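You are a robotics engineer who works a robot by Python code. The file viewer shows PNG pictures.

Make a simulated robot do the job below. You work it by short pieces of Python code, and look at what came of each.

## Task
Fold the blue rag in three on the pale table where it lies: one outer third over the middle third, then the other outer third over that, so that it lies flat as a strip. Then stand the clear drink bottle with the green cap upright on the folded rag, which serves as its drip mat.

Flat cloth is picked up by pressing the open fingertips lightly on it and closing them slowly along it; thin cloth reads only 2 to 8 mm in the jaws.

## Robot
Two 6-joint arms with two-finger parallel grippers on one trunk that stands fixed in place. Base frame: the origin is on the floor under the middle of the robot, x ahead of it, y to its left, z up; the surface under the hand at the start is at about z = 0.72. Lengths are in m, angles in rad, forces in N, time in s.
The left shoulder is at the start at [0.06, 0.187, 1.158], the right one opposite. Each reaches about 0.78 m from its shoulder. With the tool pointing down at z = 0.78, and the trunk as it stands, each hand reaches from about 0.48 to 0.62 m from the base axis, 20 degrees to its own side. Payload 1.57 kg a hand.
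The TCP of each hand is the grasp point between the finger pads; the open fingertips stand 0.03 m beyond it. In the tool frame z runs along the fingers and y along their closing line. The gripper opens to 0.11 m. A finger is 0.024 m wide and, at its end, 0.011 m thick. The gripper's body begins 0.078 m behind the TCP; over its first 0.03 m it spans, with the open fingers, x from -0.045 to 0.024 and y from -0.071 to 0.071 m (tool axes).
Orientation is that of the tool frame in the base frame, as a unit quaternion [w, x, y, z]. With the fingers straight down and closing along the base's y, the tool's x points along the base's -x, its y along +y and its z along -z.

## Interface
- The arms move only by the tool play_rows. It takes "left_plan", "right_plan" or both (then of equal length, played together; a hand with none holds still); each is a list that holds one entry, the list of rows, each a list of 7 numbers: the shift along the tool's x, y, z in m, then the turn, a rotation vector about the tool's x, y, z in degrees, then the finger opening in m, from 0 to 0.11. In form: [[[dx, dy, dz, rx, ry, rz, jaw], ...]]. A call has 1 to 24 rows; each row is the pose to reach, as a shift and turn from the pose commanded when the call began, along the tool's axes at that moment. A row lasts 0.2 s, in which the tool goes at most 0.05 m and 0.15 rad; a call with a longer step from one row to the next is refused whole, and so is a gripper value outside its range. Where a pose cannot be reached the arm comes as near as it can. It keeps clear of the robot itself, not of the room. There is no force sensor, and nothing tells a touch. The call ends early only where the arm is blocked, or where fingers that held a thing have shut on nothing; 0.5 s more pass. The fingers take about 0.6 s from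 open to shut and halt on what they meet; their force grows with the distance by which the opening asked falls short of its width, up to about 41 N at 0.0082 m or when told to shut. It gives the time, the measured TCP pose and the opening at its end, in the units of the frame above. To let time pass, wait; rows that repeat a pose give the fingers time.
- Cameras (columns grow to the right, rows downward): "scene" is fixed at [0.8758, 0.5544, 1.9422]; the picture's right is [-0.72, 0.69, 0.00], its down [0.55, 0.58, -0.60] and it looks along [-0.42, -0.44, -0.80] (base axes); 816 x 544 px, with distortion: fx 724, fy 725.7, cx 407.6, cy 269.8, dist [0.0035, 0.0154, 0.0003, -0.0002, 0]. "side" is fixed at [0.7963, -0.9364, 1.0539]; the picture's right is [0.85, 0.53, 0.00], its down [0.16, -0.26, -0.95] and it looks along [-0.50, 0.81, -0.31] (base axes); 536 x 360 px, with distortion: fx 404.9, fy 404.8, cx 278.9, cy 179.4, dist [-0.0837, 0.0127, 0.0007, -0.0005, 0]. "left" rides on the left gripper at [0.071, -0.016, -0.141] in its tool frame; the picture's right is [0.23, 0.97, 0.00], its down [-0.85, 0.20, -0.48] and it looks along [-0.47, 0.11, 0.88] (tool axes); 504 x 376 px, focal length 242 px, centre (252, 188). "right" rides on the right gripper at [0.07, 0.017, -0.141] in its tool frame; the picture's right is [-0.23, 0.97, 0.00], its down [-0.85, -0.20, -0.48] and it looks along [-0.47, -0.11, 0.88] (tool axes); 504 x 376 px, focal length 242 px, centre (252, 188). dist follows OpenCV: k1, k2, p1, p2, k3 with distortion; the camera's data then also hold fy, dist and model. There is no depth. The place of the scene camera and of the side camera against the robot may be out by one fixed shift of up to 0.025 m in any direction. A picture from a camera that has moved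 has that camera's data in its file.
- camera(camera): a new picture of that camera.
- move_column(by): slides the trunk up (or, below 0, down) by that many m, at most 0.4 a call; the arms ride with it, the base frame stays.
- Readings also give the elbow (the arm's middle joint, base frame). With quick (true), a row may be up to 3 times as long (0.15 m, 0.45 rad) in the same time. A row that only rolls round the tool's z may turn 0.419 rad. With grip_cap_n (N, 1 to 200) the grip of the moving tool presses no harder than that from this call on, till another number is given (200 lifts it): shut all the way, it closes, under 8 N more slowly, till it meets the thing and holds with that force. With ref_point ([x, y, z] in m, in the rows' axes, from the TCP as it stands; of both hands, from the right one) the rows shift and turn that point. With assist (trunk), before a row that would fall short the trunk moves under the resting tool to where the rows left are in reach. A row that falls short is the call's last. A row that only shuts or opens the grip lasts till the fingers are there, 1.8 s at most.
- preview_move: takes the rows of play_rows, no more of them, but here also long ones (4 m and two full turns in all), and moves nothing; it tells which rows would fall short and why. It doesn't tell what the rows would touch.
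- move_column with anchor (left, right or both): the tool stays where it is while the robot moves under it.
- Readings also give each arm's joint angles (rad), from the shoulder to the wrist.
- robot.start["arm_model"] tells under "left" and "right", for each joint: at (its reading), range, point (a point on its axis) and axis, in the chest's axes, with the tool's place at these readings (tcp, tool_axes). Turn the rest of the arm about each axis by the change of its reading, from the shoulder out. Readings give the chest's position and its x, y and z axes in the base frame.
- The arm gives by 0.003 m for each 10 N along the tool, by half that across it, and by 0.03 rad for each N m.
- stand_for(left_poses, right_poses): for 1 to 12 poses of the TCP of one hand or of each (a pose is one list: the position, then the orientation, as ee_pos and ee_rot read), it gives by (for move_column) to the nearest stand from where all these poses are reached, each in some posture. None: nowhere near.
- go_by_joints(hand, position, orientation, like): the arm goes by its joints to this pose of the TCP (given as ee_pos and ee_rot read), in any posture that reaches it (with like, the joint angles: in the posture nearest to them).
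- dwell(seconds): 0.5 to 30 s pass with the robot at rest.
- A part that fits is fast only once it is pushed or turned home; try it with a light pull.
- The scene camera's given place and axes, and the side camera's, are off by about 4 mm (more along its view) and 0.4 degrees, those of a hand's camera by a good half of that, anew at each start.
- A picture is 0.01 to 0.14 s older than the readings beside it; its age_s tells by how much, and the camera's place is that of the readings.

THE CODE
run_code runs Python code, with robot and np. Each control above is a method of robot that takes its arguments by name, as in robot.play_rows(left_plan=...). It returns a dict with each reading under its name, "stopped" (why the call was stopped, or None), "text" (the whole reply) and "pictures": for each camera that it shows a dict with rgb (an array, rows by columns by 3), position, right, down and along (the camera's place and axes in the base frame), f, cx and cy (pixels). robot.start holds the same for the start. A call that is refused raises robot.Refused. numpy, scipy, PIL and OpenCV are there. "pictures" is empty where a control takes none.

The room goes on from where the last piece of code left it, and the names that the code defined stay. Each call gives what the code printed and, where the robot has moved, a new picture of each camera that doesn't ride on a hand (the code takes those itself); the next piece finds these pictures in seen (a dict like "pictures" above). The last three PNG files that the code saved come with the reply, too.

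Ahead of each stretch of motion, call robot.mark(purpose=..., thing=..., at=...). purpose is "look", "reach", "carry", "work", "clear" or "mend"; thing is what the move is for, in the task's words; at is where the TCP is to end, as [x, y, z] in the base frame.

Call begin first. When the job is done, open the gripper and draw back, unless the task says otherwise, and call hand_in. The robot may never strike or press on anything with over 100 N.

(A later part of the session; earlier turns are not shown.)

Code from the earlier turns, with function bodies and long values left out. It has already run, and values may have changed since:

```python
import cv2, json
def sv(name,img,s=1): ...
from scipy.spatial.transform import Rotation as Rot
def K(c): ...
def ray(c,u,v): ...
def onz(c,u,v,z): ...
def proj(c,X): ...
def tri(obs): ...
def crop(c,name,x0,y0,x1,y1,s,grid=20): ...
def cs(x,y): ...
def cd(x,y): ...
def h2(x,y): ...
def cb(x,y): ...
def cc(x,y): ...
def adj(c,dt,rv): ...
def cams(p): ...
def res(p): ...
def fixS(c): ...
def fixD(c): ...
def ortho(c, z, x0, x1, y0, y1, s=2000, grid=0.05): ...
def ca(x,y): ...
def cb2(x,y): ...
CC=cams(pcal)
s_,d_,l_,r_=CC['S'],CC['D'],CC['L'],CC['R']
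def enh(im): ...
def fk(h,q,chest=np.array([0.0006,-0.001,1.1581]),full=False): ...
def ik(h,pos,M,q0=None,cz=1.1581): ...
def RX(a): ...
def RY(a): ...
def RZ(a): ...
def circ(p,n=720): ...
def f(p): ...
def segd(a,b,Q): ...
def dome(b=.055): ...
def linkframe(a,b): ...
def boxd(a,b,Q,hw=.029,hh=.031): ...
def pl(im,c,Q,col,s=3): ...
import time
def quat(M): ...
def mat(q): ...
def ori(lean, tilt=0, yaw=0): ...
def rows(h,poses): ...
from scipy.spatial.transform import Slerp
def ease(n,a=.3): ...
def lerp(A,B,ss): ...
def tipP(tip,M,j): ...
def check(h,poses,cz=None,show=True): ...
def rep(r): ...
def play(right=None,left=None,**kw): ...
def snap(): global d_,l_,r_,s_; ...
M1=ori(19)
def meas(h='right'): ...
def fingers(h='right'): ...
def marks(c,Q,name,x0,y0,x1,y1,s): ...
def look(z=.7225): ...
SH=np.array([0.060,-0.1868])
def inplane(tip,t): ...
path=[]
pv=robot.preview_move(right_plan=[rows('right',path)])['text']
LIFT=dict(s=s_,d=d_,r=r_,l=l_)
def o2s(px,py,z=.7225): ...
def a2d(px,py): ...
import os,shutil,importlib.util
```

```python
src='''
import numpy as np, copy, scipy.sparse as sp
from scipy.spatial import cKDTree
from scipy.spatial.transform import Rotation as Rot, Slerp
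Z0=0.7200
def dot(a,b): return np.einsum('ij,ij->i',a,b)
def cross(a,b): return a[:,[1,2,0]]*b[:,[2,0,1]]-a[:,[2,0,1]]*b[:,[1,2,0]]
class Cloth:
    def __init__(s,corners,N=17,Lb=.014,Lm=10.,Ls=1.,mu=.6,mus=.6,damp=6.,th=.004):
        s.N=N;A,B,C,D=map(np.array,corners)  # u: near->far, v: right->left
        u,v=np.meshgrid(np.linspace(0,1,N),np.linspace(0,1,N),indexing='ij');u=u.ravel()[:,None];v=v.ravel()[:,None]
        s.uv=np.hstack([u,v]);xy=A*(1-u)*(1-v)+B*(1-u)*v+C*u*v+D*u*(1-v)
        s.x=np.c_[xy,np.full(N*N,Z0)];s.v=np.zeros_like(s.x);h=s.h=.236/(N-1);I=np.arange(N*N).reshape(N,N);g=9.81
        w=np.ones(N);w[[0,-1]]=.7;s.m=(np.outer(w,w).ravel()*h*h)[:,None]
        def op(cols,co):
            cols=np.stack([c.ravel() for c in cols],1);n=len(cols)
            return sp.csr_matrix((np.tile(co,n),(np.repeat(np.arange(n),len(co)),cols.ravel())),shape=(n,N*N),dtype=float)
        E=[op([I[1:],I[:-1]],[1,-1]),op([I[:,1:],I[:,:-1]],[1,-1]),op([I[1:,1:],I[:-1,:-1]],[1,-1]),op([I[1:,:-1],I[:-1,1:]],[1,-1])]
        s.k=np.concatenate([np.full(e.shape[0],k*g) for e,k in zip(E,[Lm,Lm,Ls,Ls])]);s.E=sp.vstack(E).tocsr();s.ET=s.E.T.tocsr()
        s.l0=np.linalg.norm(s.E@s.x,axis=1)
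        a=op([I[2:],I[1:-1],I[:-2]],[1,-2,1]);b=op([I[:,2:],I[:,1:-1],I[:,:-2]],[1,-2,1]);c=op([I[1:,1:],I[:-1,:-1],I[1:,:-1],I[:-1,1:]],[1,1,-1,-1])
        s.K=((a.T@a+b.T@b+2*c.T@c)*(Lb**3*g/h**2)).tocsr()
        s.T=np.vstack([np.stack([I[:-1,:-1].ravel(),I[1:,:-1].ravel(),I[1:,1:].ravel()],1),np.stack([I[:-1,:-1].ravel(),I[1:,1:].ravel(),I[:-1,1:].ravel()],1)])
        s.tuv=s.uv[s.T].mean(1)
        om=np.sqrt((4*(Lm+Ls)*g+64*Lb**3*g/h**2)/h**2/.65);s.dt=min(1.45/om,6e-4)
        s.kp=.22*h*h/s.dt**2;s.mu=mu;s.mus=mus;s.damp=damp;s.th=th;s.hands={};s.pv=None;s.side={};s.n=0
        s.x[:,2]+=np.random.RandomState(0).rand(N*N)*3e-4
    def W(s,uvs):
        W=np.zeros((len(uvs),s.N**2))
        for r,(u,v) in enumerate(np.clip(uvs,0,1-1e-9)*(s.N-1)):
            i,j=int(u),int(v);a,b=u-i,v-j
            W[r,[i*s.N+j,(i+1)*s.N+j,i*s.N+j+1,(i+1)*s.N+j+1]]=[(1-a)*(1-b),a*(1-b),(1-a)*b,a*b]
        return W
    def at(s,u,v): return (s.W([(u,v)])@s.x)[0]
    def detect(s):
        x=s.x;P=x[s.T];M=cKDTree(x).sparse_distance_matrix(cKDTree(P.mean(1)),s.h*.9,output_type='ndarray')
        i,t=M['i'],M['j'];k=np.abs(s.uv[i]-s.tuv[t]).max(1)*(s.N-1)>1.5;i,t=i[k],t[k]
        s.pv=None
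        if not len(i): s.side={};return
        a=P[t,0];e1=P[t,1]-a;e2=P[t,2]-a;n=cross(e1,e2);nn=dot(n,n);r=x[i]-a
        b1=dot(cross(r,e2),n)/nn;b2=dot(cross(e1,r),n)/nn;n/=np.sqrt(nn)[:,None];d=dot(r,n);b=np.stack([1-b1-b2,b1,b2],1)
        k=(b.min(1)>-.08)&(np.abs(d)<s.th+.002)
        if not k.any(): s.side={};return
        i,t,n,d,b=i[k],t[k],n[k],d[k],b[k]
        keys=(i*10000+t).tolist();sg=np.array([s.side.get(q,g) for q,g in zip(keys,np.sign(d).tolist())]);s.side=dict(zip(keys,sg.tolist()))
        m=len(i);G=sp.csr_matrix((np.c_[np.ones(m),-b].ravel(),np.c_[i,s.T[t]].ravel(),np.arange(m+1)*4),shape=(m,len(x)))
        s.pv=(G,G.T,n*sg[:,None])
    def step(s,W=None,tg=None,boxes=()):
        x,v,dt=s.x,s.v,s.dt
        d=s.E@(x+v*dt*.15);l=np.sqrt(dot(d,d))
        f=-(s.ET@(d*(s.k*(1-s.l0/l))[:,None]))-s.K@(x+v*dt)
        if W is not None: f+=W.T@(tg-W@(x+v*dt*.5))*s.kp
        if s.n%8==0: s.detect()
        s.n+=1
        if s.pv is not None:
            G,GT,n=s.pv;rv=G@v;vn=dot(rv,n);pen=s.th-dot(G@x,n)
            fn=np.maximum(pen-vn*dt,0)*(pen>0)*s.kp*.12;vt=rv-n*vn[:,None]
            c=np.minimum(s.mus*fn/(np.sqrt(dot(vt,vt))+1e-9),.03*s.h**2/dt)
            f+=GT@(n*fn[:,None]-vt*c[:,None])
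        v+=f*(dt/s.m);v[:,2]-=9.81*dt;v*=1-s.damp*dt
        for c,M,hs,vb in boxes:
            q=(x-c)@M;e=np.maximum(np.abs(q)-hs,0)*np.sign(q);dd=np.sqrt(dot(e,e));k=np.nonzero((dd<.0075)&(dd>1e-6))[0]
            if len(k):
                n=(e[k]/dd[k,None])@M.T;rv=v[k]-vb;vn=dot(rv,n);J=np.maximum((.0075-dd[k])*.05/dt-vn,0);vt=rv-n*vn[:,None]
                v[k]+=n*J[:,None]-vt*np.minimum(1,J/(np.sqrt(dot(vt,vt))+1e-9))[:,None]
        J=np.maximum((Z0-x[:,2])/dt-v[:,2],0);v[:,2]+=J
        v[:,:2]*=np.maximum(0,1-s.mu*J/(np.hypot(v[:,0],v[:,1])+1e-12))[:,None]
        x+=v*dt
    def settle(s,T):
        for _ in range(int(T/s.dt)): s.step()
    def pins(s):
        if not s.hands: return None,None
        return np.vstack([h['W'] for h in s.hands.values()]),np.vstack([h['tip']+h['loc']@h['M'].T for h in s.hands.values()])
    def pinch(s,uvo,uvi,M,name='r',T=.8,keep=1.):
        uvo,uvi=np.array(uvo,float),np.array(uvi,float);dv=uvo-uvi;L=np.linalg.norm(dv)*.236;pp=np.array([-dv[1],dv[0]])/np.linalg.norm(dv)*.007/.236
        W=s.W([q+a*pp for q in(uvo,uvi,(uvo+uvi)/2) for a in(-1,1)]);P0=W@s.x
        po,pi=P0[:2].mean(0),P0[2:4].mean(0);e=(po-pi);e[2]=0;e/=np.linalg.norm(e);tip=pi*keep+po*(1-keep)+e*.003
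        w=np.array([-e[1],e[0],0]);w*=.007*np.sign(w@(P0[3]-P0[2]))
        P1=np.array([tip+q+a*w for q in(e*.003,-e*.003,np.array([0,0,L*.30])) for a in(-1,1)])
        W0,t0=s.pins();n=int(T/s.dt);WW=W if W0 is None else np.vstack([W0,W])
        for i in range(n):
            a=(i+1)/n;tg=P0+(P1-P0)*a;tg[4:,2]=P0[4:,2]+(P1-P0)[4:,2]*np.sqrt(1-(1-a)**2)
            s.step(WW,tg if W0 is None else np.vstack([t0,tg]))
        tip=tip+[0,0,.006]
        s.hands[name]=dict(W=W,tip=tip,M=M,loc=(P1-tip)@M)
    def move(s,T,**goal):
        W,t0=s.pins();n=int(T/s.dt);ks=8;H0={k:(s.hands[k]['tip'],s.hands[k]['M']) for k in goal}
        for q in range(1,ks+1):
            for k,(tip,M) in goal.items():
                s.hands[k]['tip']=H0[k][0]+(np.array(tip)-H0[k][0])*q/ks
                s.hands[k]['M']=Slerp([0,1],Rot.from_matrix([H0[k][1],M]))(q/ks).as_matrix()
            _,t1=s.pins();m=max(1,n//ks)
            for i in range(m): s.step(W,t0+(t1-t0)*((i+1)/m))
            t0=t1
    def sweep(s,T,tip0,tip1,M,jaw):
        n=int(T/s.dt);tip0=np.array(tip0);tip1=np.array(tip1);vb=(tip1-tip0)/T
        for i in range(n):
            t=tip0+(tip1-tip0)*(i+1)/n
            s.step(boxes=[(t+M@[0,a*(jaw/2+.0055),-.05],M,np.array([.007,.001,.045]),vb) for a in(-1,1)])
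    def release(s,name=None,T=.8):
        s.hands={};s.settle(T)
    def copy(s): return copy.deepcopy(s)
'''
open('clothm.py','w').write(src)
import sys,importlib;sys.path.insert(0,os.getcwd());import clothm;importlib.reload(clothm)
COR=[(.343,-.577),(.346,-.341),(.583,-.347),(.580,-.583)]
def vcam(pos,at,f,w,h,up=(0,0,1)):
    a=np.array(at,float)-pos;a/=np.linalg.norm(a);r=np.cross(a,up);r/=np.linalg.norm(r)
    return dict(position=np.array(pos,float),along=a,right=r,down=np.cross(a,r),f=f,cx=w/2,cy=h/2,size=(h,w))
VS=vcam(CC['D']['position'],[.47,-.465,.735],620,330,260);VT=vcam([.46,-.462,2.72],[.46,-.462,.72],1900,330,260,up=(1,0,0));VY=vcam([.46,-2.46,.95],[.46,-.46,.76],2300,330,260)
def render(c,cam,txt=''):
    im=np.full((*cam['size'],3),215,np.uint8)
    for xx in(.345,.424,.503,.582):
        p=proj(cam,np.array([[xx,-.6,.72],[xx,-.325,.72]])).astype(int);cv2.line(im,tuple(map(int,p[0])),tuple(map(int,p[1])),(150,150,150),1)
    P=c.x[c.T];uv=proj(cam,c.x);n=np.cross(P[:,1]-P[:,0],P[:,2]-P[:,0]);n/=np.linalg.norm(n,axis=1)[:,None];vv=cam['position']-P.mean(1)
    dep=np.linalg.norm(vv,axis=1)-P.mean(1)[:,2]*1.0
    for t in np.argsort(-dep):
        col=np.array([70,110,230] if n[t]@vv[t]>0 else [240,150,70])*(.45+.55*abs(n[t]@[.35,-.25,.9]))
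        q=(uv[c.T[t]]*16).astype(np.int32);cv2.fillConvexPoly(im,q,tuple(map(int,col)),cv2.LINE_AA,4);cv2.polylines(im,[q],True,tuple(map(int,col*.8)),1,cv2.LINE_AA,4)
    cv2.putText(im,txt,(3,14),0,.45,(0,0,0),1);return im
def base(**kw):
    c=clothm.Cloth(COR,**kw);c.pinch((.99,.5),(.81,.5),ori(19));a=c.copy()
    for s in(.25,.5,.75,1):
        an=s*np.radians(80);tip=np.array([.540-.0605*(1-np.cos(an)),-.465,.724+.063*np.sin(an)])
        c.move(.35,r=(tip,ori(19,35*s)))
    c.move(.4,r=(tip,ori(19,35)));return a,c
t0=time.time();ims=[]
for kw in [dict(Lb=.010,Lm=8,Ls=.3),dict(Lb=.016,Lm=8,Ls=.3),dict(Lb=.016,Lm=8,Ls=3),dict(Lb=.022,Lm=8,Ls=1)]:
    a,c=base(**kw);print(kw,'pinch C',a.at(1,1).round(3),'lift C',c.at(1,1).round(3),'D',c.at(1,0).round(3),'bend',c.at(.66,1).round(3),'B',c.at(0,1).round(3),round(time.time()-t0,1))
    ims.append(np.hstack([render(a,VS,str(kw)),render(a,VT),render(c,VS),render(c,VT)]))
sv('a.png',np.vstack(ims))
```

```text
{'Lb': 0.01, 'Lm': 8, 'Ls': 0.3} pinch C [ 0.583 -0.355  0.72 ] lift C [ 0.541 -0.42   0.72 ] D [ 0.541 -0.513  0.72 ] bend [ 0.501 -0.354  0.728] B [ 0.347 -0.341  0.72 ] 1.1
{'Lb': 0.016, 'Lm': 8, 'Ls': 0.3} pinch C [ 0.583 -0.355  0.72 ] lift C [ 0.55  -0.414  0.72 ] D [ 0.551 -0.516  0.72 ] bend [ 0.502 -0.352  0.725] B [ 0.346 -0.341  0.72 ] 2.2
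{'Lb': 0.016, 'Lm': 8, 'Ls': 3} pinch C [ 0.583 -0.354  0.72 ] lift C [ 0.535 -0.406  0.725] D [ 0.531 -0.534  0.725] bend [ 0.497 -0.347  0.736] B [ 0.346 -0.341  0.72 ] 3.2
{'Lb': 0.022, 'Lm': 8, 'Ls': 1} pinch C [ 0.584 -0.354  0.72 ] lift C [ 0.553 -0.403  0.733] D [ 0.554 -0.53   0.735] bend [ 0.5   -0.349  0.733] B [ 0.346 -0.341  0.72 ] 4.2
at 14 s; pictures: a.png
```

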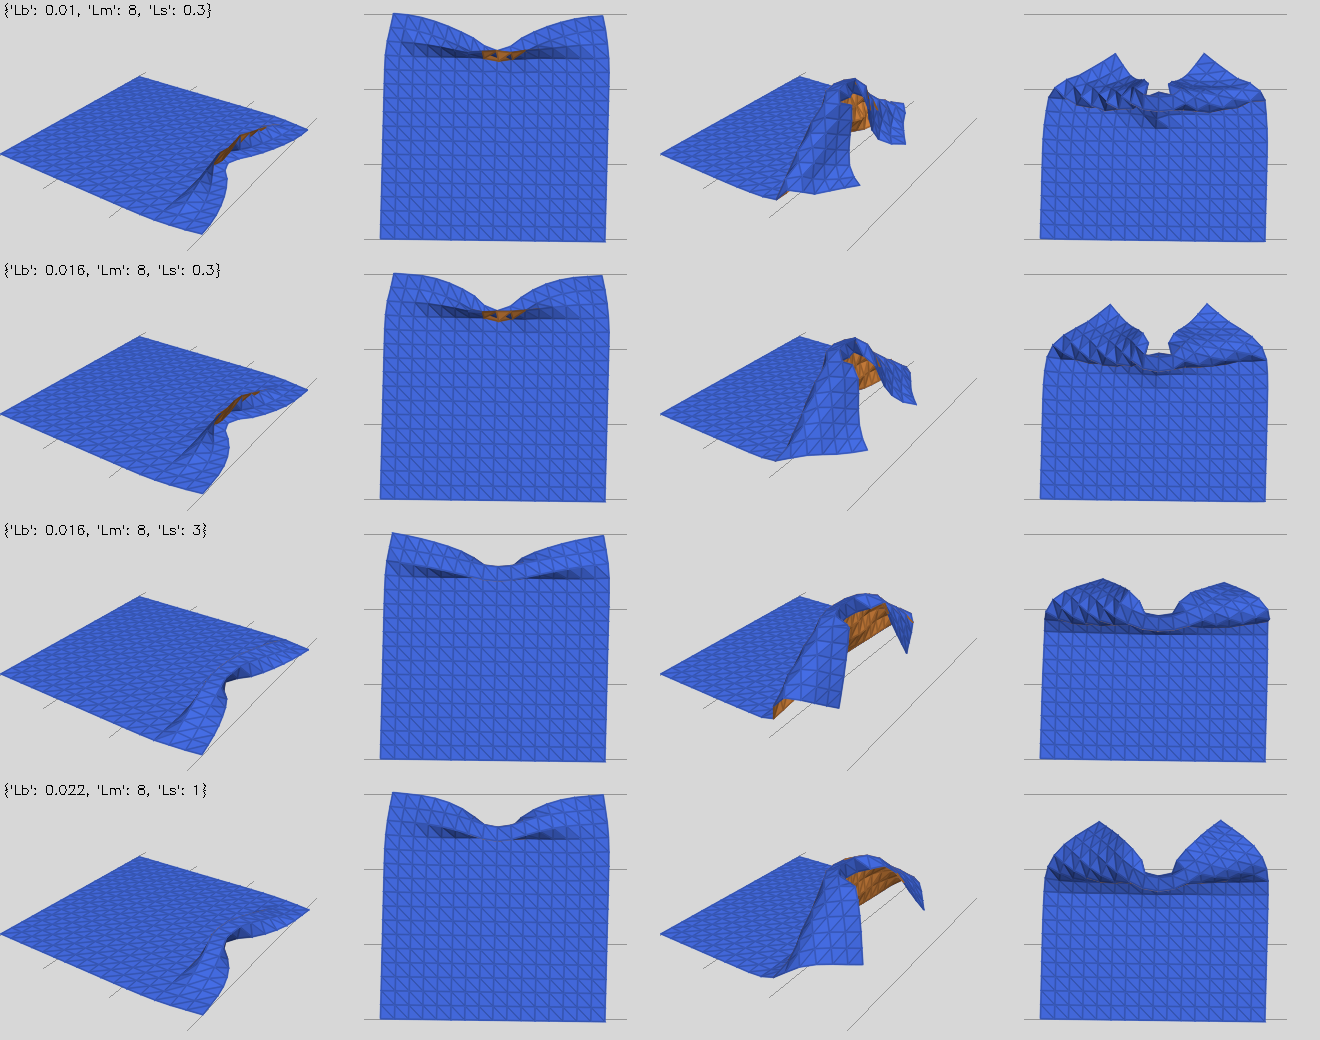

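```python
out=[]
for Lb in(.008,.011,.013,.015):
  for Ls in(.5,1.5,4):
    for N in (13,17):
      kw=dict(Lb=Lb,Lm=8,Ls=Ls,N=N);a,c=base(**kw)
      e=np.r_[c.at(1,1)-[.5345,-.419,.7205],c.at(1,0)-[.5365,-.516,.7205],(c.at(.66,1)-[.5,-.347,.731])]
      out.append((np.linalg.norm(e),kw,c));print(kw,(e*1000).round(),round(np.linalg.norm(e)*1000,1))
out.sort(key=lambda o:o[0])
ims=[]
for e,kw,c in out[:6]:
    im=cv2.resize(np.ascontiguousarray(LIFT['d']['rgb'][205:315,200:335]),None,fx=4,fy=4,interpolation=cv2.INTER_CUBIC)
    I=np.arange(c.N**2).reshape(c.N,c.N);b=np.r_[I[:,0],I[-1],I[::-1,-1]]
    cv2.polylines(im,[((proj(LIFT['d'],c.x[b])-[199.5,204.5])*4).astype(np.int32)],False,(255,0,0),1);cv2.putText(im,str(kw),(3,14),0,.5,(0,0,0),1);ims.append(im)
sv('a.png',np.vstack([np.hstack(ims[:3]),np.hstack(ims[3:])]))
```

```text
{'Lb': 0.008, 'Lm': 8, 'Ls': 0.5, 'N': 13} [ -8.  32.   3. -11. -28.   3.   1. -10.   0.] 46.5
{'Lb': 0.008, 'Lm': 8, 'Ls': 0.5, 'N': 17} [ 13.  -4.  -1.  11.   3.  -1.  -2. -12.  -6.] 22.1
{'Lb': 0.008, 'Lm': 8, 'Ls': 1.5, 'N': 13} [-10.  31.   3. -39. -46.   4.  -5. -14.  -4.] 70.1
{'Lb': 0.008, 'Lm': 8, 'Ls': 1.5, 'N': 17} [ 16.   2.  -0.  17.  -0.  -1.  -0. -10.  -3.] 25.9
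{'Lb': 0.008, 'Lm': 8, 'Ls': 4, 'N': 13} [-35.  61.  19. -38. -51.  10.  -3. -12.  -6.] 97.7
{'Lb': 0.008, 'Lm': 8, 'Ls': 4, 'N': 17} [17.  3. -0. 15. -0. -1.  0. -8. -1.] 23.8
{'Lb': 0.011, 'Lm': 8, 'Ls': 0.5, 'N': 13} [ -7.  34.   3. -10. -29.   2.   0.  -9.   1.] 47.2
{'Lb': 0.011, 'Lm': 8, 'Ls': 0.5, 'N': 17} [ 12.  -3.  -0.  12.   0.  -1.  -1. -11.  -4.] 21.1
{'Lb': 0.011, 'Lm': 8, 'Ls': 1.5, 'N': 13} [-33.  56.  12. -16. -32.   3.  -1. -15. -10.] 77.1
{'Lb': 0.011, 'Lm': 8, 'Ls': 1.5, 'N': 17} [16.  1. -1. 16.  2. -1.  1. -8. -4.] 24.2
{'Lb': 0.011, 'Lm': 8, 'Ls': 4, 'N': 13} [-35.  61.  20. -45. -56.  17.  -2. -12.  -7.] 104.6
{'Lb': 0.011, 'Lm': 8, 'Ls': 4, 'N': 17} [16.  3. -0. 20. -4. -1.  0. -7. -0.] 27.1
{'Lb': 0.013, 'Lm': 8, 'Ls': 0.5, 'N': 13} [  5.  -4.  -0.   0.   9.  -0.  -5. -14.  -4.] 19.1
{'Lb': 0.013, 'Lm': 8, 'Ls': 0.5, 'N': 17} [ 14.  -2.  -0.  15.   4.  -1.  -1. -11.  -5.] 24.4
{'Lb': 0.013, 'Lm': 8, 'Ls': 1.5, 'N': 13} [-32.  56.  12. -36. -53.  13.  -1. -15. -11.] 94.1
{'Lb': 0.013, 'Lm': 8, 'Ls': 1.5, 'N': 17} [20.  5. -0. 17.  2. -1.  0. -8. -3.] 28.0
{'Lb': 0.013, 'Lm': 8, 'Ls': 4, 'N': 13} [-34.  61.  20. -44. -57.  18.  -1. -12.  -7.] 104.9
{'Lb': 0.013, 'Lm': 8, 'Ls': 4, 'N': 17} [20.  8. -0. 18. -2. -1.  0. -6.  0.] 28.9
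{'Lb': 0.015, 'Lm': 8, 'Ls': 0.5, 'N': 13} [ 1. -6. -0.  1. 11. -0.  2. -7. -2.] 14.6
{'Lb': 0.015, 'Lm': 8, 'Ls': 0.5, 'N': 17} [19.  2. -0. 16.  5. -1.  1. -9. -7.] 28.4
{'Lb': 0.015, 'Lm': 8, 'Ls': 1.5, 'N': 13} [-33.  59.  17.  13. -20.  33.  -0. -14.  -9.] 82.5
{'Lb': 0.015, 'Lm': 8, 'Ls': 1.5, 'N': 17} [18.  5. -0. 17. -2. -1.  1. -7. -2.] 26.1
{'Lb': 0.015, 'Lm': 8, 'Ls': 4, 'N': 13} [-33.  61.  20. -16. -59.  41.  -0. -11.  -5.] 104.0
{'Lb': 0.015, 'Lm': 8, 'Ls': 4, 'N': 17} [18.  9. -0. 17. -5. -0.  0. -5.  1.] 27.6
at 14 s; pictures: a.png
```

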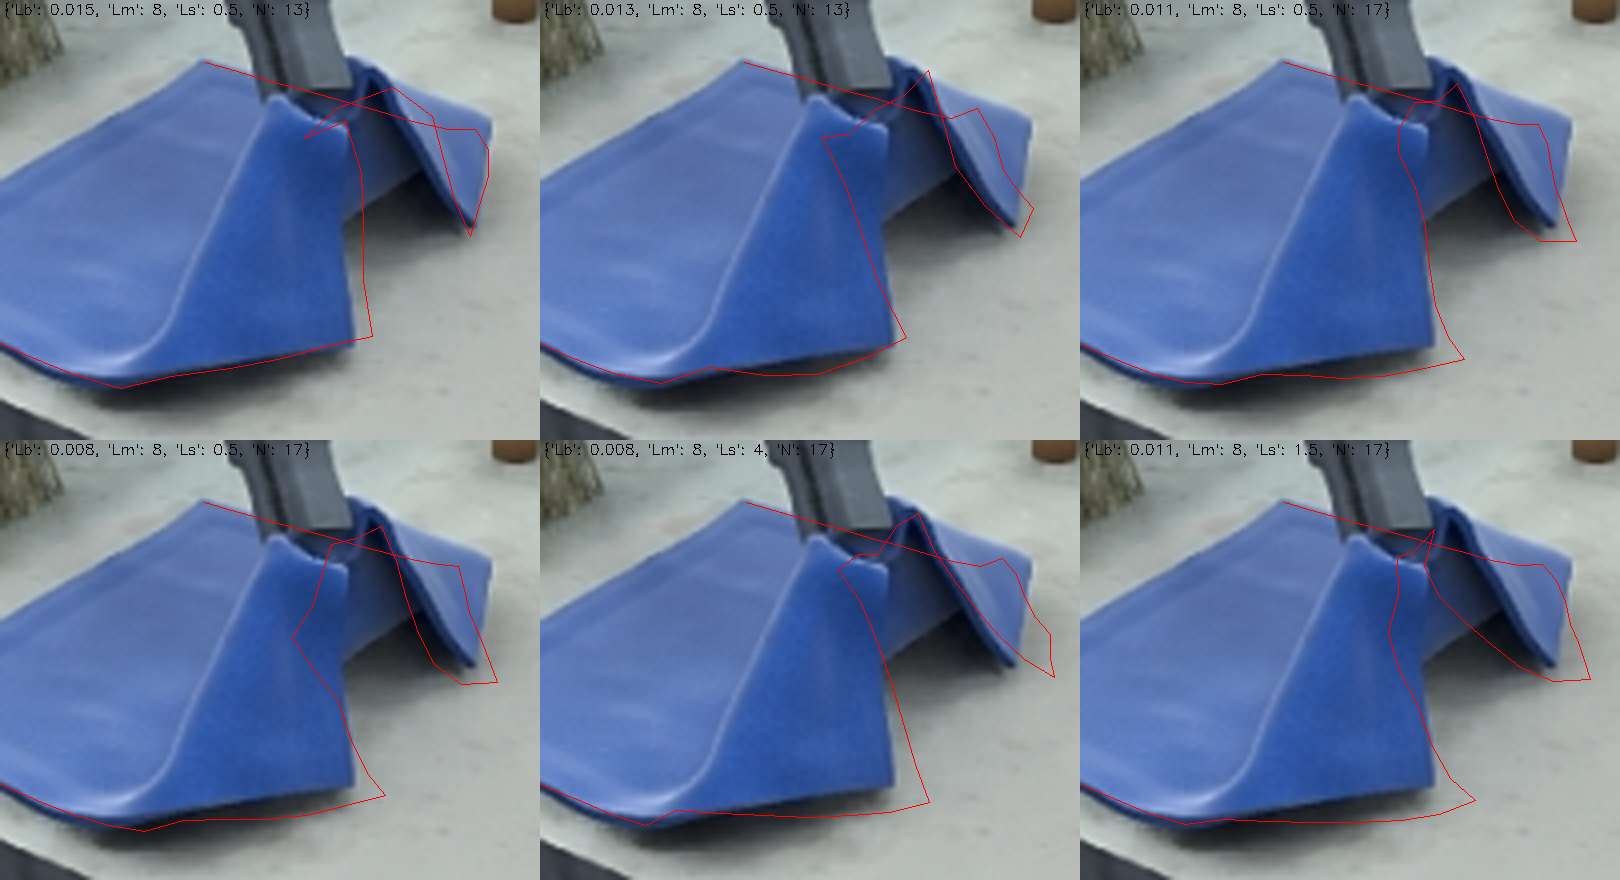

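```python
ENS=[dict(Lb=.012,Lm=8,Ls=1.5),dict(Lb=.016,Lm=8,Ls=3),dict(Lb=.018,Lm=8,Ls=.8)]
B0=[base(**kw)[1] for kw in ENS]
for c in B0: print(c.at(1,1).round(3),c.at(.66,1).round(3))
def run(c,wps,y=-.465,l=19):
    c=c.copy();st=[]
    for T,x,z,t in wps: c.move(T,r=([x,y,z],ori(l,t)));st.append(c.copy())
    c.release();st.append(c);return st
ST={'direct':[(.6,.475,.76,45),(.5,.47,.738,50)],
'over':[(.8,.43,.78,50),(.6,.40,.745,50),(.8,.465,.74,50)],
'overhigh':[(.8,.43,.82,50),(.8,.37,.76,50),(1.,.465,.745,50)],
'farover':[(1.,.36,.78,50),(.6,.33,.745,50),(1.3,.465,.745,50)]}
ims=[]
for n,w in ST.items():
    row=[]
    for i,c in enumerate(B0):
        st=run(c,w)
        if i==1: row+=[render(st[1],VS,n+' mid'),render(st[-2],VS,'before release')]
        row+=[render(st[-1],VT,n+str(i))]
    ims.append(np.hstack(row))
sv('a.png',np.vstack(ims))
```

```text
[ 0.554 -0.414  0.72 ] [ 0.5   -0.355  0.728]
[ 0.535 -0.406  0.725] [ 0.497 -0.347  0.736]
[ 0.553 -0.412  0.72 ] [ 0.501 -0.353  0.729]
at 14 s; pictures: a.png
```

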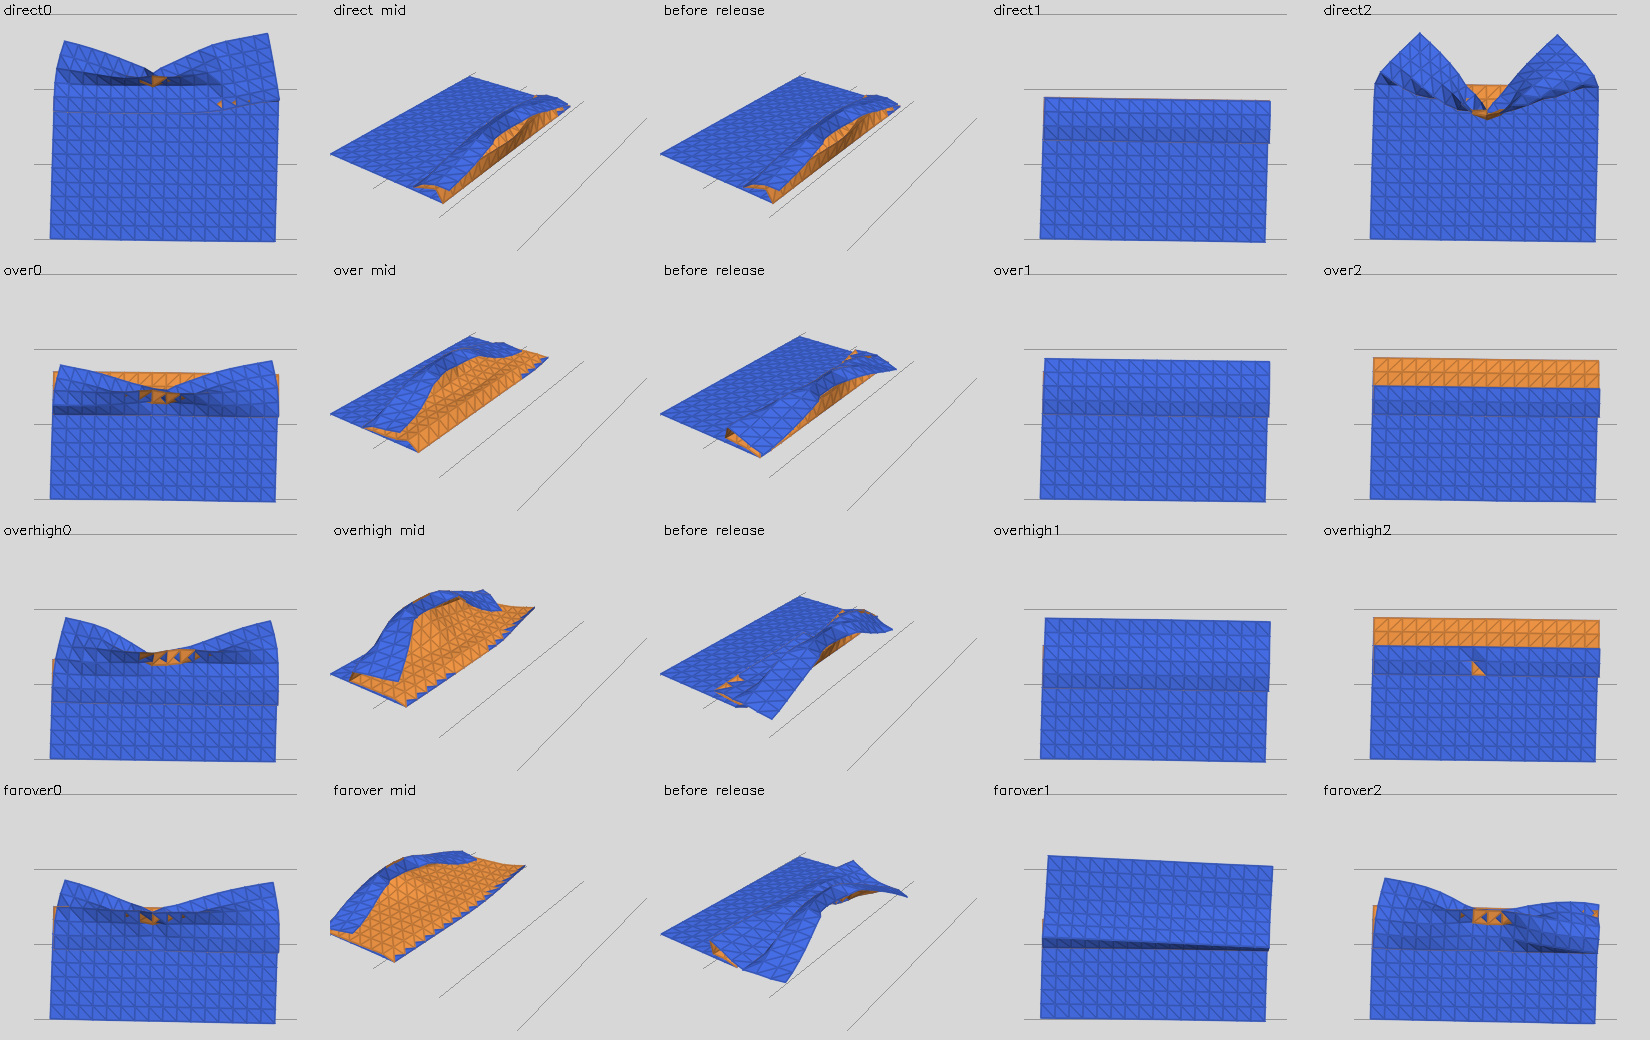

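```python
src=src.replace("damp=6.,th=.004):","damp=6.,th=.004,ang=0):").replace("        s.T=np.vstack","        s.ang=ang;s.AB=sp.vstack([a,b]).tocsr();s.ABT=(s.AB.T*(Lb**3*g/h**2)).tocsr()\n        s.T=np.vstack")
src=src.replace("        if W is not None: f+=","""        if s.ang:
            c=s.AB@x;t=2*np.arcsin(np.minimum(np.sqrt(dot(c,c))/(2*s.h),.985))+1e-6;f-=s.ABT@(c*(t/np.sin(t)-1)[:,None])
        if W is not None: f+=""")
open('clothm.py','w').write(src);importlib.reload(clothm)
ENA=[dict(Lb=.010,Lm=8,Ls=2,ang=1),dict(Lb=.013,Lm=8,Ls=2,ang=1),dict(Lb=.016,Lm=8,Ls=.8,ang=1)]
BA=[base(**kw)[1] for kw in ENA]
for c in BA: print(c.at(1,1).round(3),c.at(.66,1).round(3))
ims=[]
for n,w in ST.items():
    row=[]
    for i,c in enumerate(BA):
        st=run(c,w)
        if i==1: row+=[render(st[1],VS,n+' mid'),render(st[-2],VS,'before release')]
        row+=[render(st[-1],VT,n+str(i))]
    ims.append(np.hstack(row))
sv('a.png',np.vstack(ims))
ENS=[dict(Lb=.016,Lm=8,Ls=3),dict(Lb=.018,Lm=8,Ls=.8),dict(Lb=.013,Lm=8,Ls=2,ang=1)]
def arc(c,x1,y1,H,M1,n=6,T=1.6,z1=.735):
    p0=c.hands['r']['tip'].copy();sl=Slerp([0,1],Rot.from_matrix([c.hands['r']['M'],M1]));st=[]
    for i in range(1,n+1):
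        a=np.pi*i/n;w=(1-np.cos(a))/2;p=p0*(1-w)+np.array([x1,y1,z1])*w+[0,0,H*np.sin(a)]
        c.move(T/n,r=(p,sl(i/n).as_matrix()));st.append(c.copy())
    return st
ims=[]
for n,(o,i_),x1,Mf in [('small b',((1,.5),(.9,.5)),.445,ori(19,50)),('a',((.98,.57),(.98,.43)),.43,ori(19,50)),('edge pt',((1,.51),(1,.49)),.425,ori(19,50))]:
    row=[]
    for i,kw in enumerate(ENS):
        c=clothm.Cloth(COR,**kw);c.pinch(o,i_,ori(19),keep=1 if n=='small b' else .5);st=arc(c,x1,-.465,.06,Mf);c.release()
        if i==0: row+=[render(st[2],VS,n+' mid'),render(st[-1],VS,'before release')]
        row+=[render(c,VT,n+str(i))]
    ims.append(np.hstack(row))
sv('b.png',np.vstack(ims))
```

```text
Traceback (most recent call last):
  File "code22", line 6, in <module>
    open('clothm.py','w').write(src);importlib.reload(clothm)
                                     ~~~~~~~~~~~~~~~~^^^^^^^^
ImportError: module clothm not in sys.modules
at 14 s; pictures: none, as the robot has not moved
```

```python
import types
def load():
    global clothm
    clothm=types.ModuleType('clothm');exec(src,clothm.__dict__)
load()
ENA=[dict(Lb=.010,Lm=8,Ls=2,ang=1),dict(Lb=.013,Lm=8,Ls=2,ang=1),dict(Lb=.016,Lm=8,Ls=.8,ang=1)]
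BA=[base(**kw)[1] for kw in ENA]
for c in BA: print(c.at(1,1).round(3),c.at(.66,1).round(3))
ims=[]
for n,w in ST.items():
    row=[]
    for i,c in enumerate(BA):
        st=run(c,w)
        if i==1: row+=[render(st[1],VS,n+' mid'),render(st[-2],VS,'before release')]
        row+=[render(st[-1],VT,n+str(i))]
    ims.append(np.hstack(row))
sv('a.png',np.vstack(ims))
ENS=[dict(Lb=.016,Lm=8,Ls=3),dict(Lb=.018,Lm=8,Ls=.8),dict(Lb=.013,Lm=8,Ls=2,ang=1)]
def arc(c,x1,y1,H,M1,n=6,T=1.6,z1=.735):
    p0=c.hands['r']['tip'].copy();sl=Slerp([0,1],Rot.from_matrix([c.hands['r']['M'],M1]));st=[]
    for i in range(1,n+1):
        a=np.pi*i/n;w=(1-np.cos(a))/2;p=p0*(1-w)+np.array([x1,y1,z1])*w+[0,0,H*np.sin(a)]
        c.move(T/n,r=(p,sl(i/n).as_matrix()));st.append(c.copy())
    return st
ims=[]
for n,(o,i_),x1,Mf in [('small b',((1,.5),(.9,.5)),.445,ori(19,50)),('a',((.98,.57),(.98,.43)),.43,ori(19,50)),('edge pt',((1,.51),(1,.49)),.425,ori(19,50))]:
    row=[]
    for i,kw in enumerate(ENS):
        c=clothm.Cloth(COR,**kw);c.pinch(o,i_,ori(19),keep=1 if n=='small b' else .5);st=arc(c,x1,-.465,.06,Mf);c.release()
        if i==0: row+=[render(st[2],VS,n+' mid'),render(st[-1],VS,'before release')]
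        row+=[render(c,VT,n+str(i))]
    ims.append(np.hstack(row))
sv('b.png',np.vstack(ims))
```

```text
[ 0.555 -0.412  0.72 ] [ 0.5   -0.354  0.728]
[ 0.555 -0.412  0.72 ] [ 0.501 -0.354  0.729]
[ 0.555 -0.414  0.72 ] [ 0.501 -0.355  0.726]
at 14 s; pictures: a.png, b.png
```

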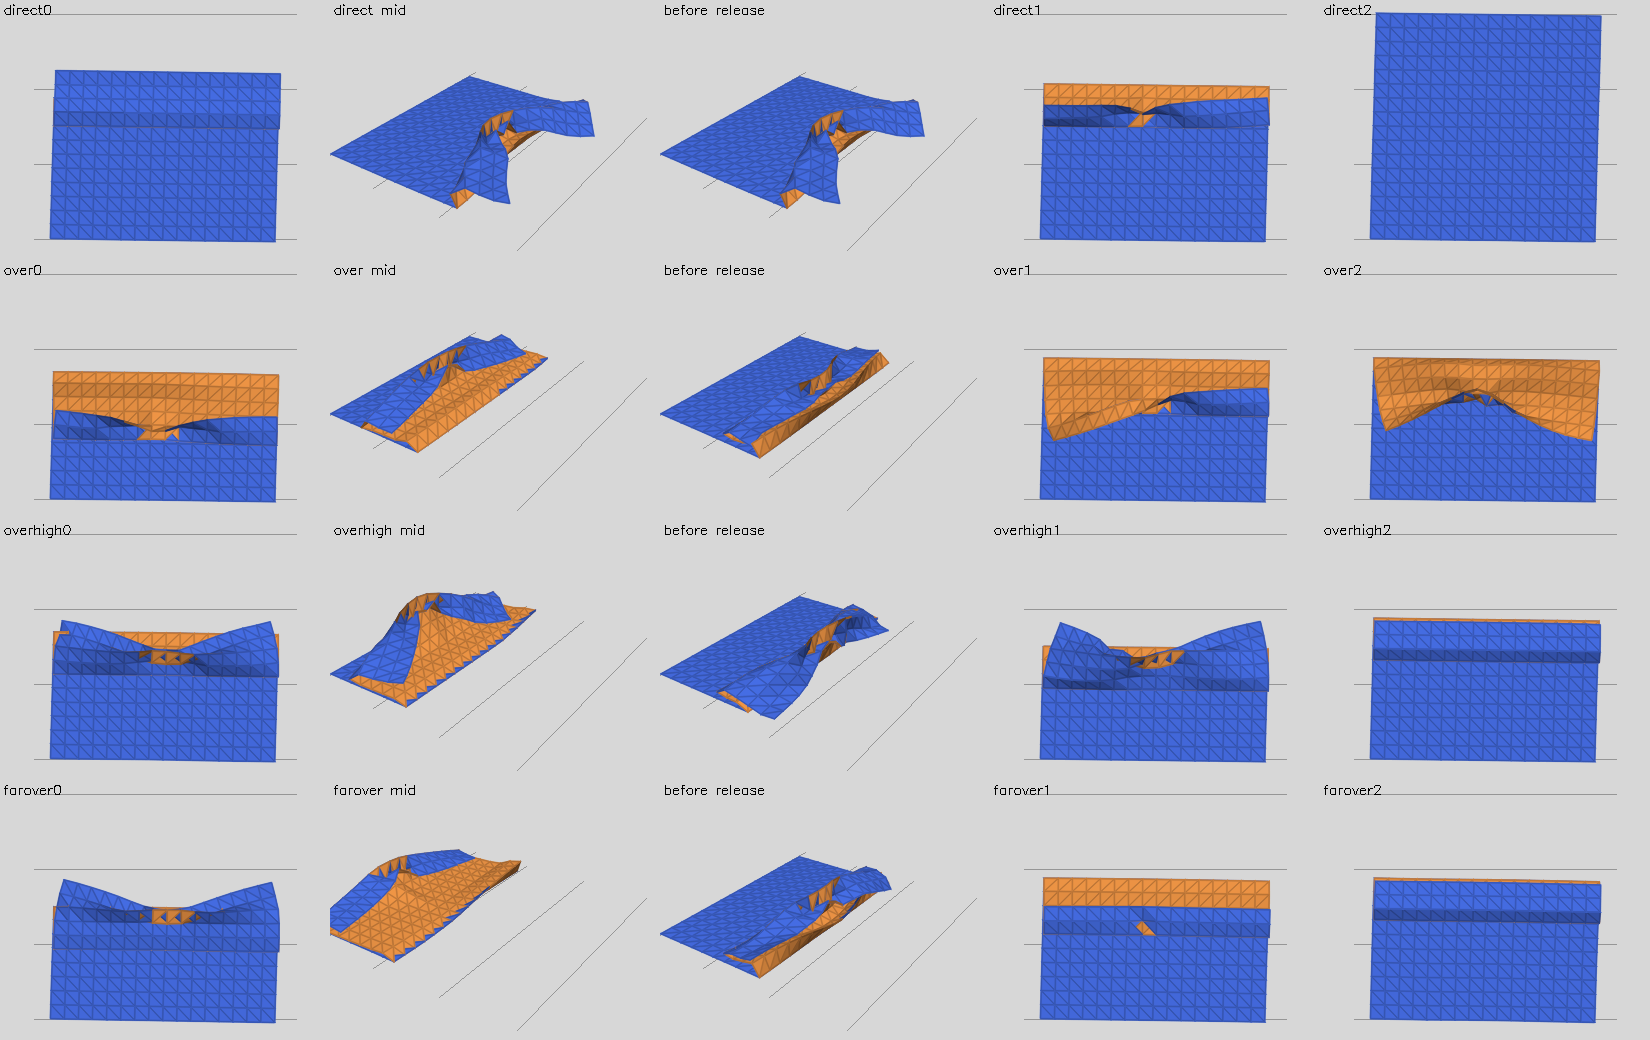

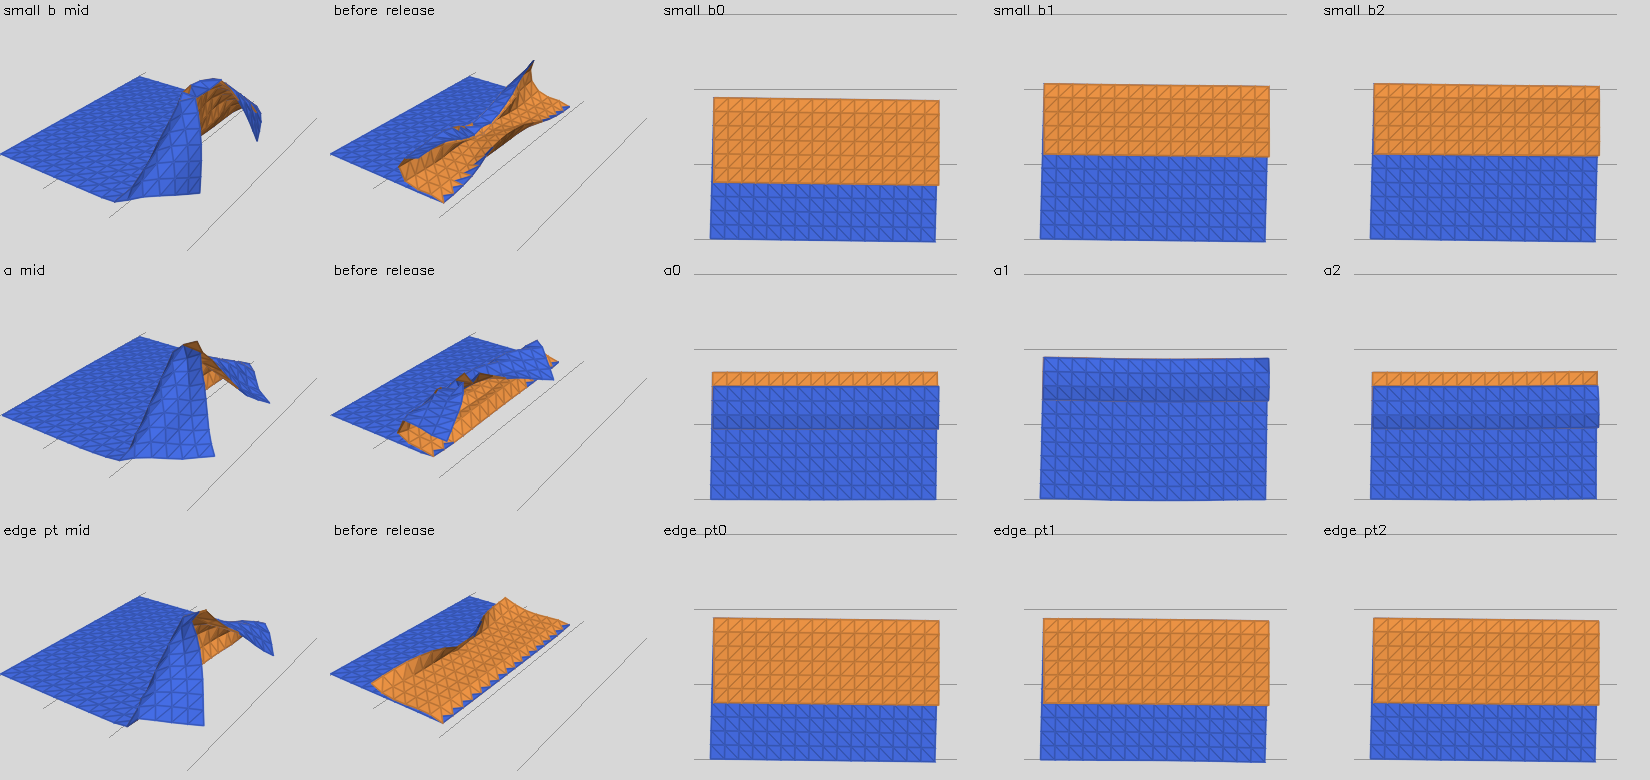

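```python
src=src.replace("k=np.abs(s.uv[i]-s.tuv[t]).max(1)*(s.N-1)>1.5;","k=(np.abs(s.uv[i]-s.tuv[t]).max(1)*(s.N-1)>1.5)&~(s.ex[i]&s.ex[s.T[t]].any(1));")
src=src.replace("s.ang=ang;","s.ang=ang;s.ex=np.zeros(N*N,bool);")
src=src.replace("T=.8,keep=1.):","T=.8,keep=1.,ap=.3):").replace("np.array([0,0,L*.30])","np.array([0,0,L*ap])")
src=src.replace("        W=s.W([q+a*pp","        q_=s.uv-(uvo+uvi)/2;s.ex=(np.abs(q_@dv)/np.linalg.norm(dv)<L/.236/2+.03)&(np.abs(q_@pp)/np.linalg.norm(pp)<.2)\n        W=s.W([q+a*pp")
load()
def base(pin=(.99,.81,.3),**kw):
    c=clothm.Cloth(COR,**kw);c.pinch((pin[0],.5),(pin[1],.5),ori(19),ap=pin[2]);a=c.copy()
    for s in(.25,.5,.75,1):
        an=s*np.radians(80);tip=np.array([.540-.0605*(1-np.cos(an)),-.465,.724+.063*np.sin(an)])
        c.move(.35,r=(tip,ori(19,35*s)))
    c.move(.4,r=(tip,ori(19,35)));return a,c
EN=[dict(N=13,Lb=.016,Lm=12,Ls=1.5,pin=(1,.8333,.48)),dict(N=13,Lb=.014,Lm=12,Ls=4,ang=1,pin=(1,.8333,.48)),dict(N=17,Lb=.017,Lm=8,Ls=2,pin=(.98,.85,.36)),dict(N=15,Lb=.017,Lm=10,Ls=1.5,ang=1,pin=(1,.857,.48)),dict(N=11,Lb=.016,Lm=15,Ls=1.5,pin=(1,.8,.48))]
BB=[base(**kw)[1] for kw in EN]
for c in BB: print(c.at(1,1).round(3),c.at(1,0).round(3),c.at(.66,1).round(3))
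ST={'x.46':[(.6,.468,.765,45),(.5,.46,.733,50),(.3,.46,.733,50)],
'x.445':[(.6,.46,.77,45),(.5,.445,.733,50),(.3,.445,.733,50)],
'x.425':[(.7,.445,.775,45),(.6,.425,.733,50),(.3,.425,.733,50)],
'lowdrag':[(.6,.475,.745,45),(.6,.44,.733,50),(.3,.44,.733,50)]}
ims=[np.hstack([render(c,VS) for c in BB])];im2=[]
for n,w in ST.items():
    sts=[run(c,w) for c in BB]
    ims.append(np.hstack([render(s[-2],VS,n) for s in sts]));im2.append(np.hstack([render(s[-1],VT,n) for s in sts]))
sv('a.png',np.vstack(ims));sv('b.png',np.vstack(im2))
```

```text
[ 0.539 -0.413  0.732] [ 0.542 -0.533  0.738] [ 0.498 -0.35   0.734]
[ 0.541 -0.404  0.75 ] [ 0.494 -0.571  0.747] [ 0.494 -0.347  0.737]
[ 0.541 -0.411  0.722] [ 0.542 -0.521  0.72 ] [ 0.501 -0.349  0.729]
[ 0.541 -0.405  0.731] [ 0.542 -0.524  0.73 ] [ 0.5   -0.347  0.731]
[ 0.543 -0.392  0.752] [ 0.54  -0.544  0.751] [ 0.494 -0.348  0.742]
at 14 s; pictures: a.png, b.png
```

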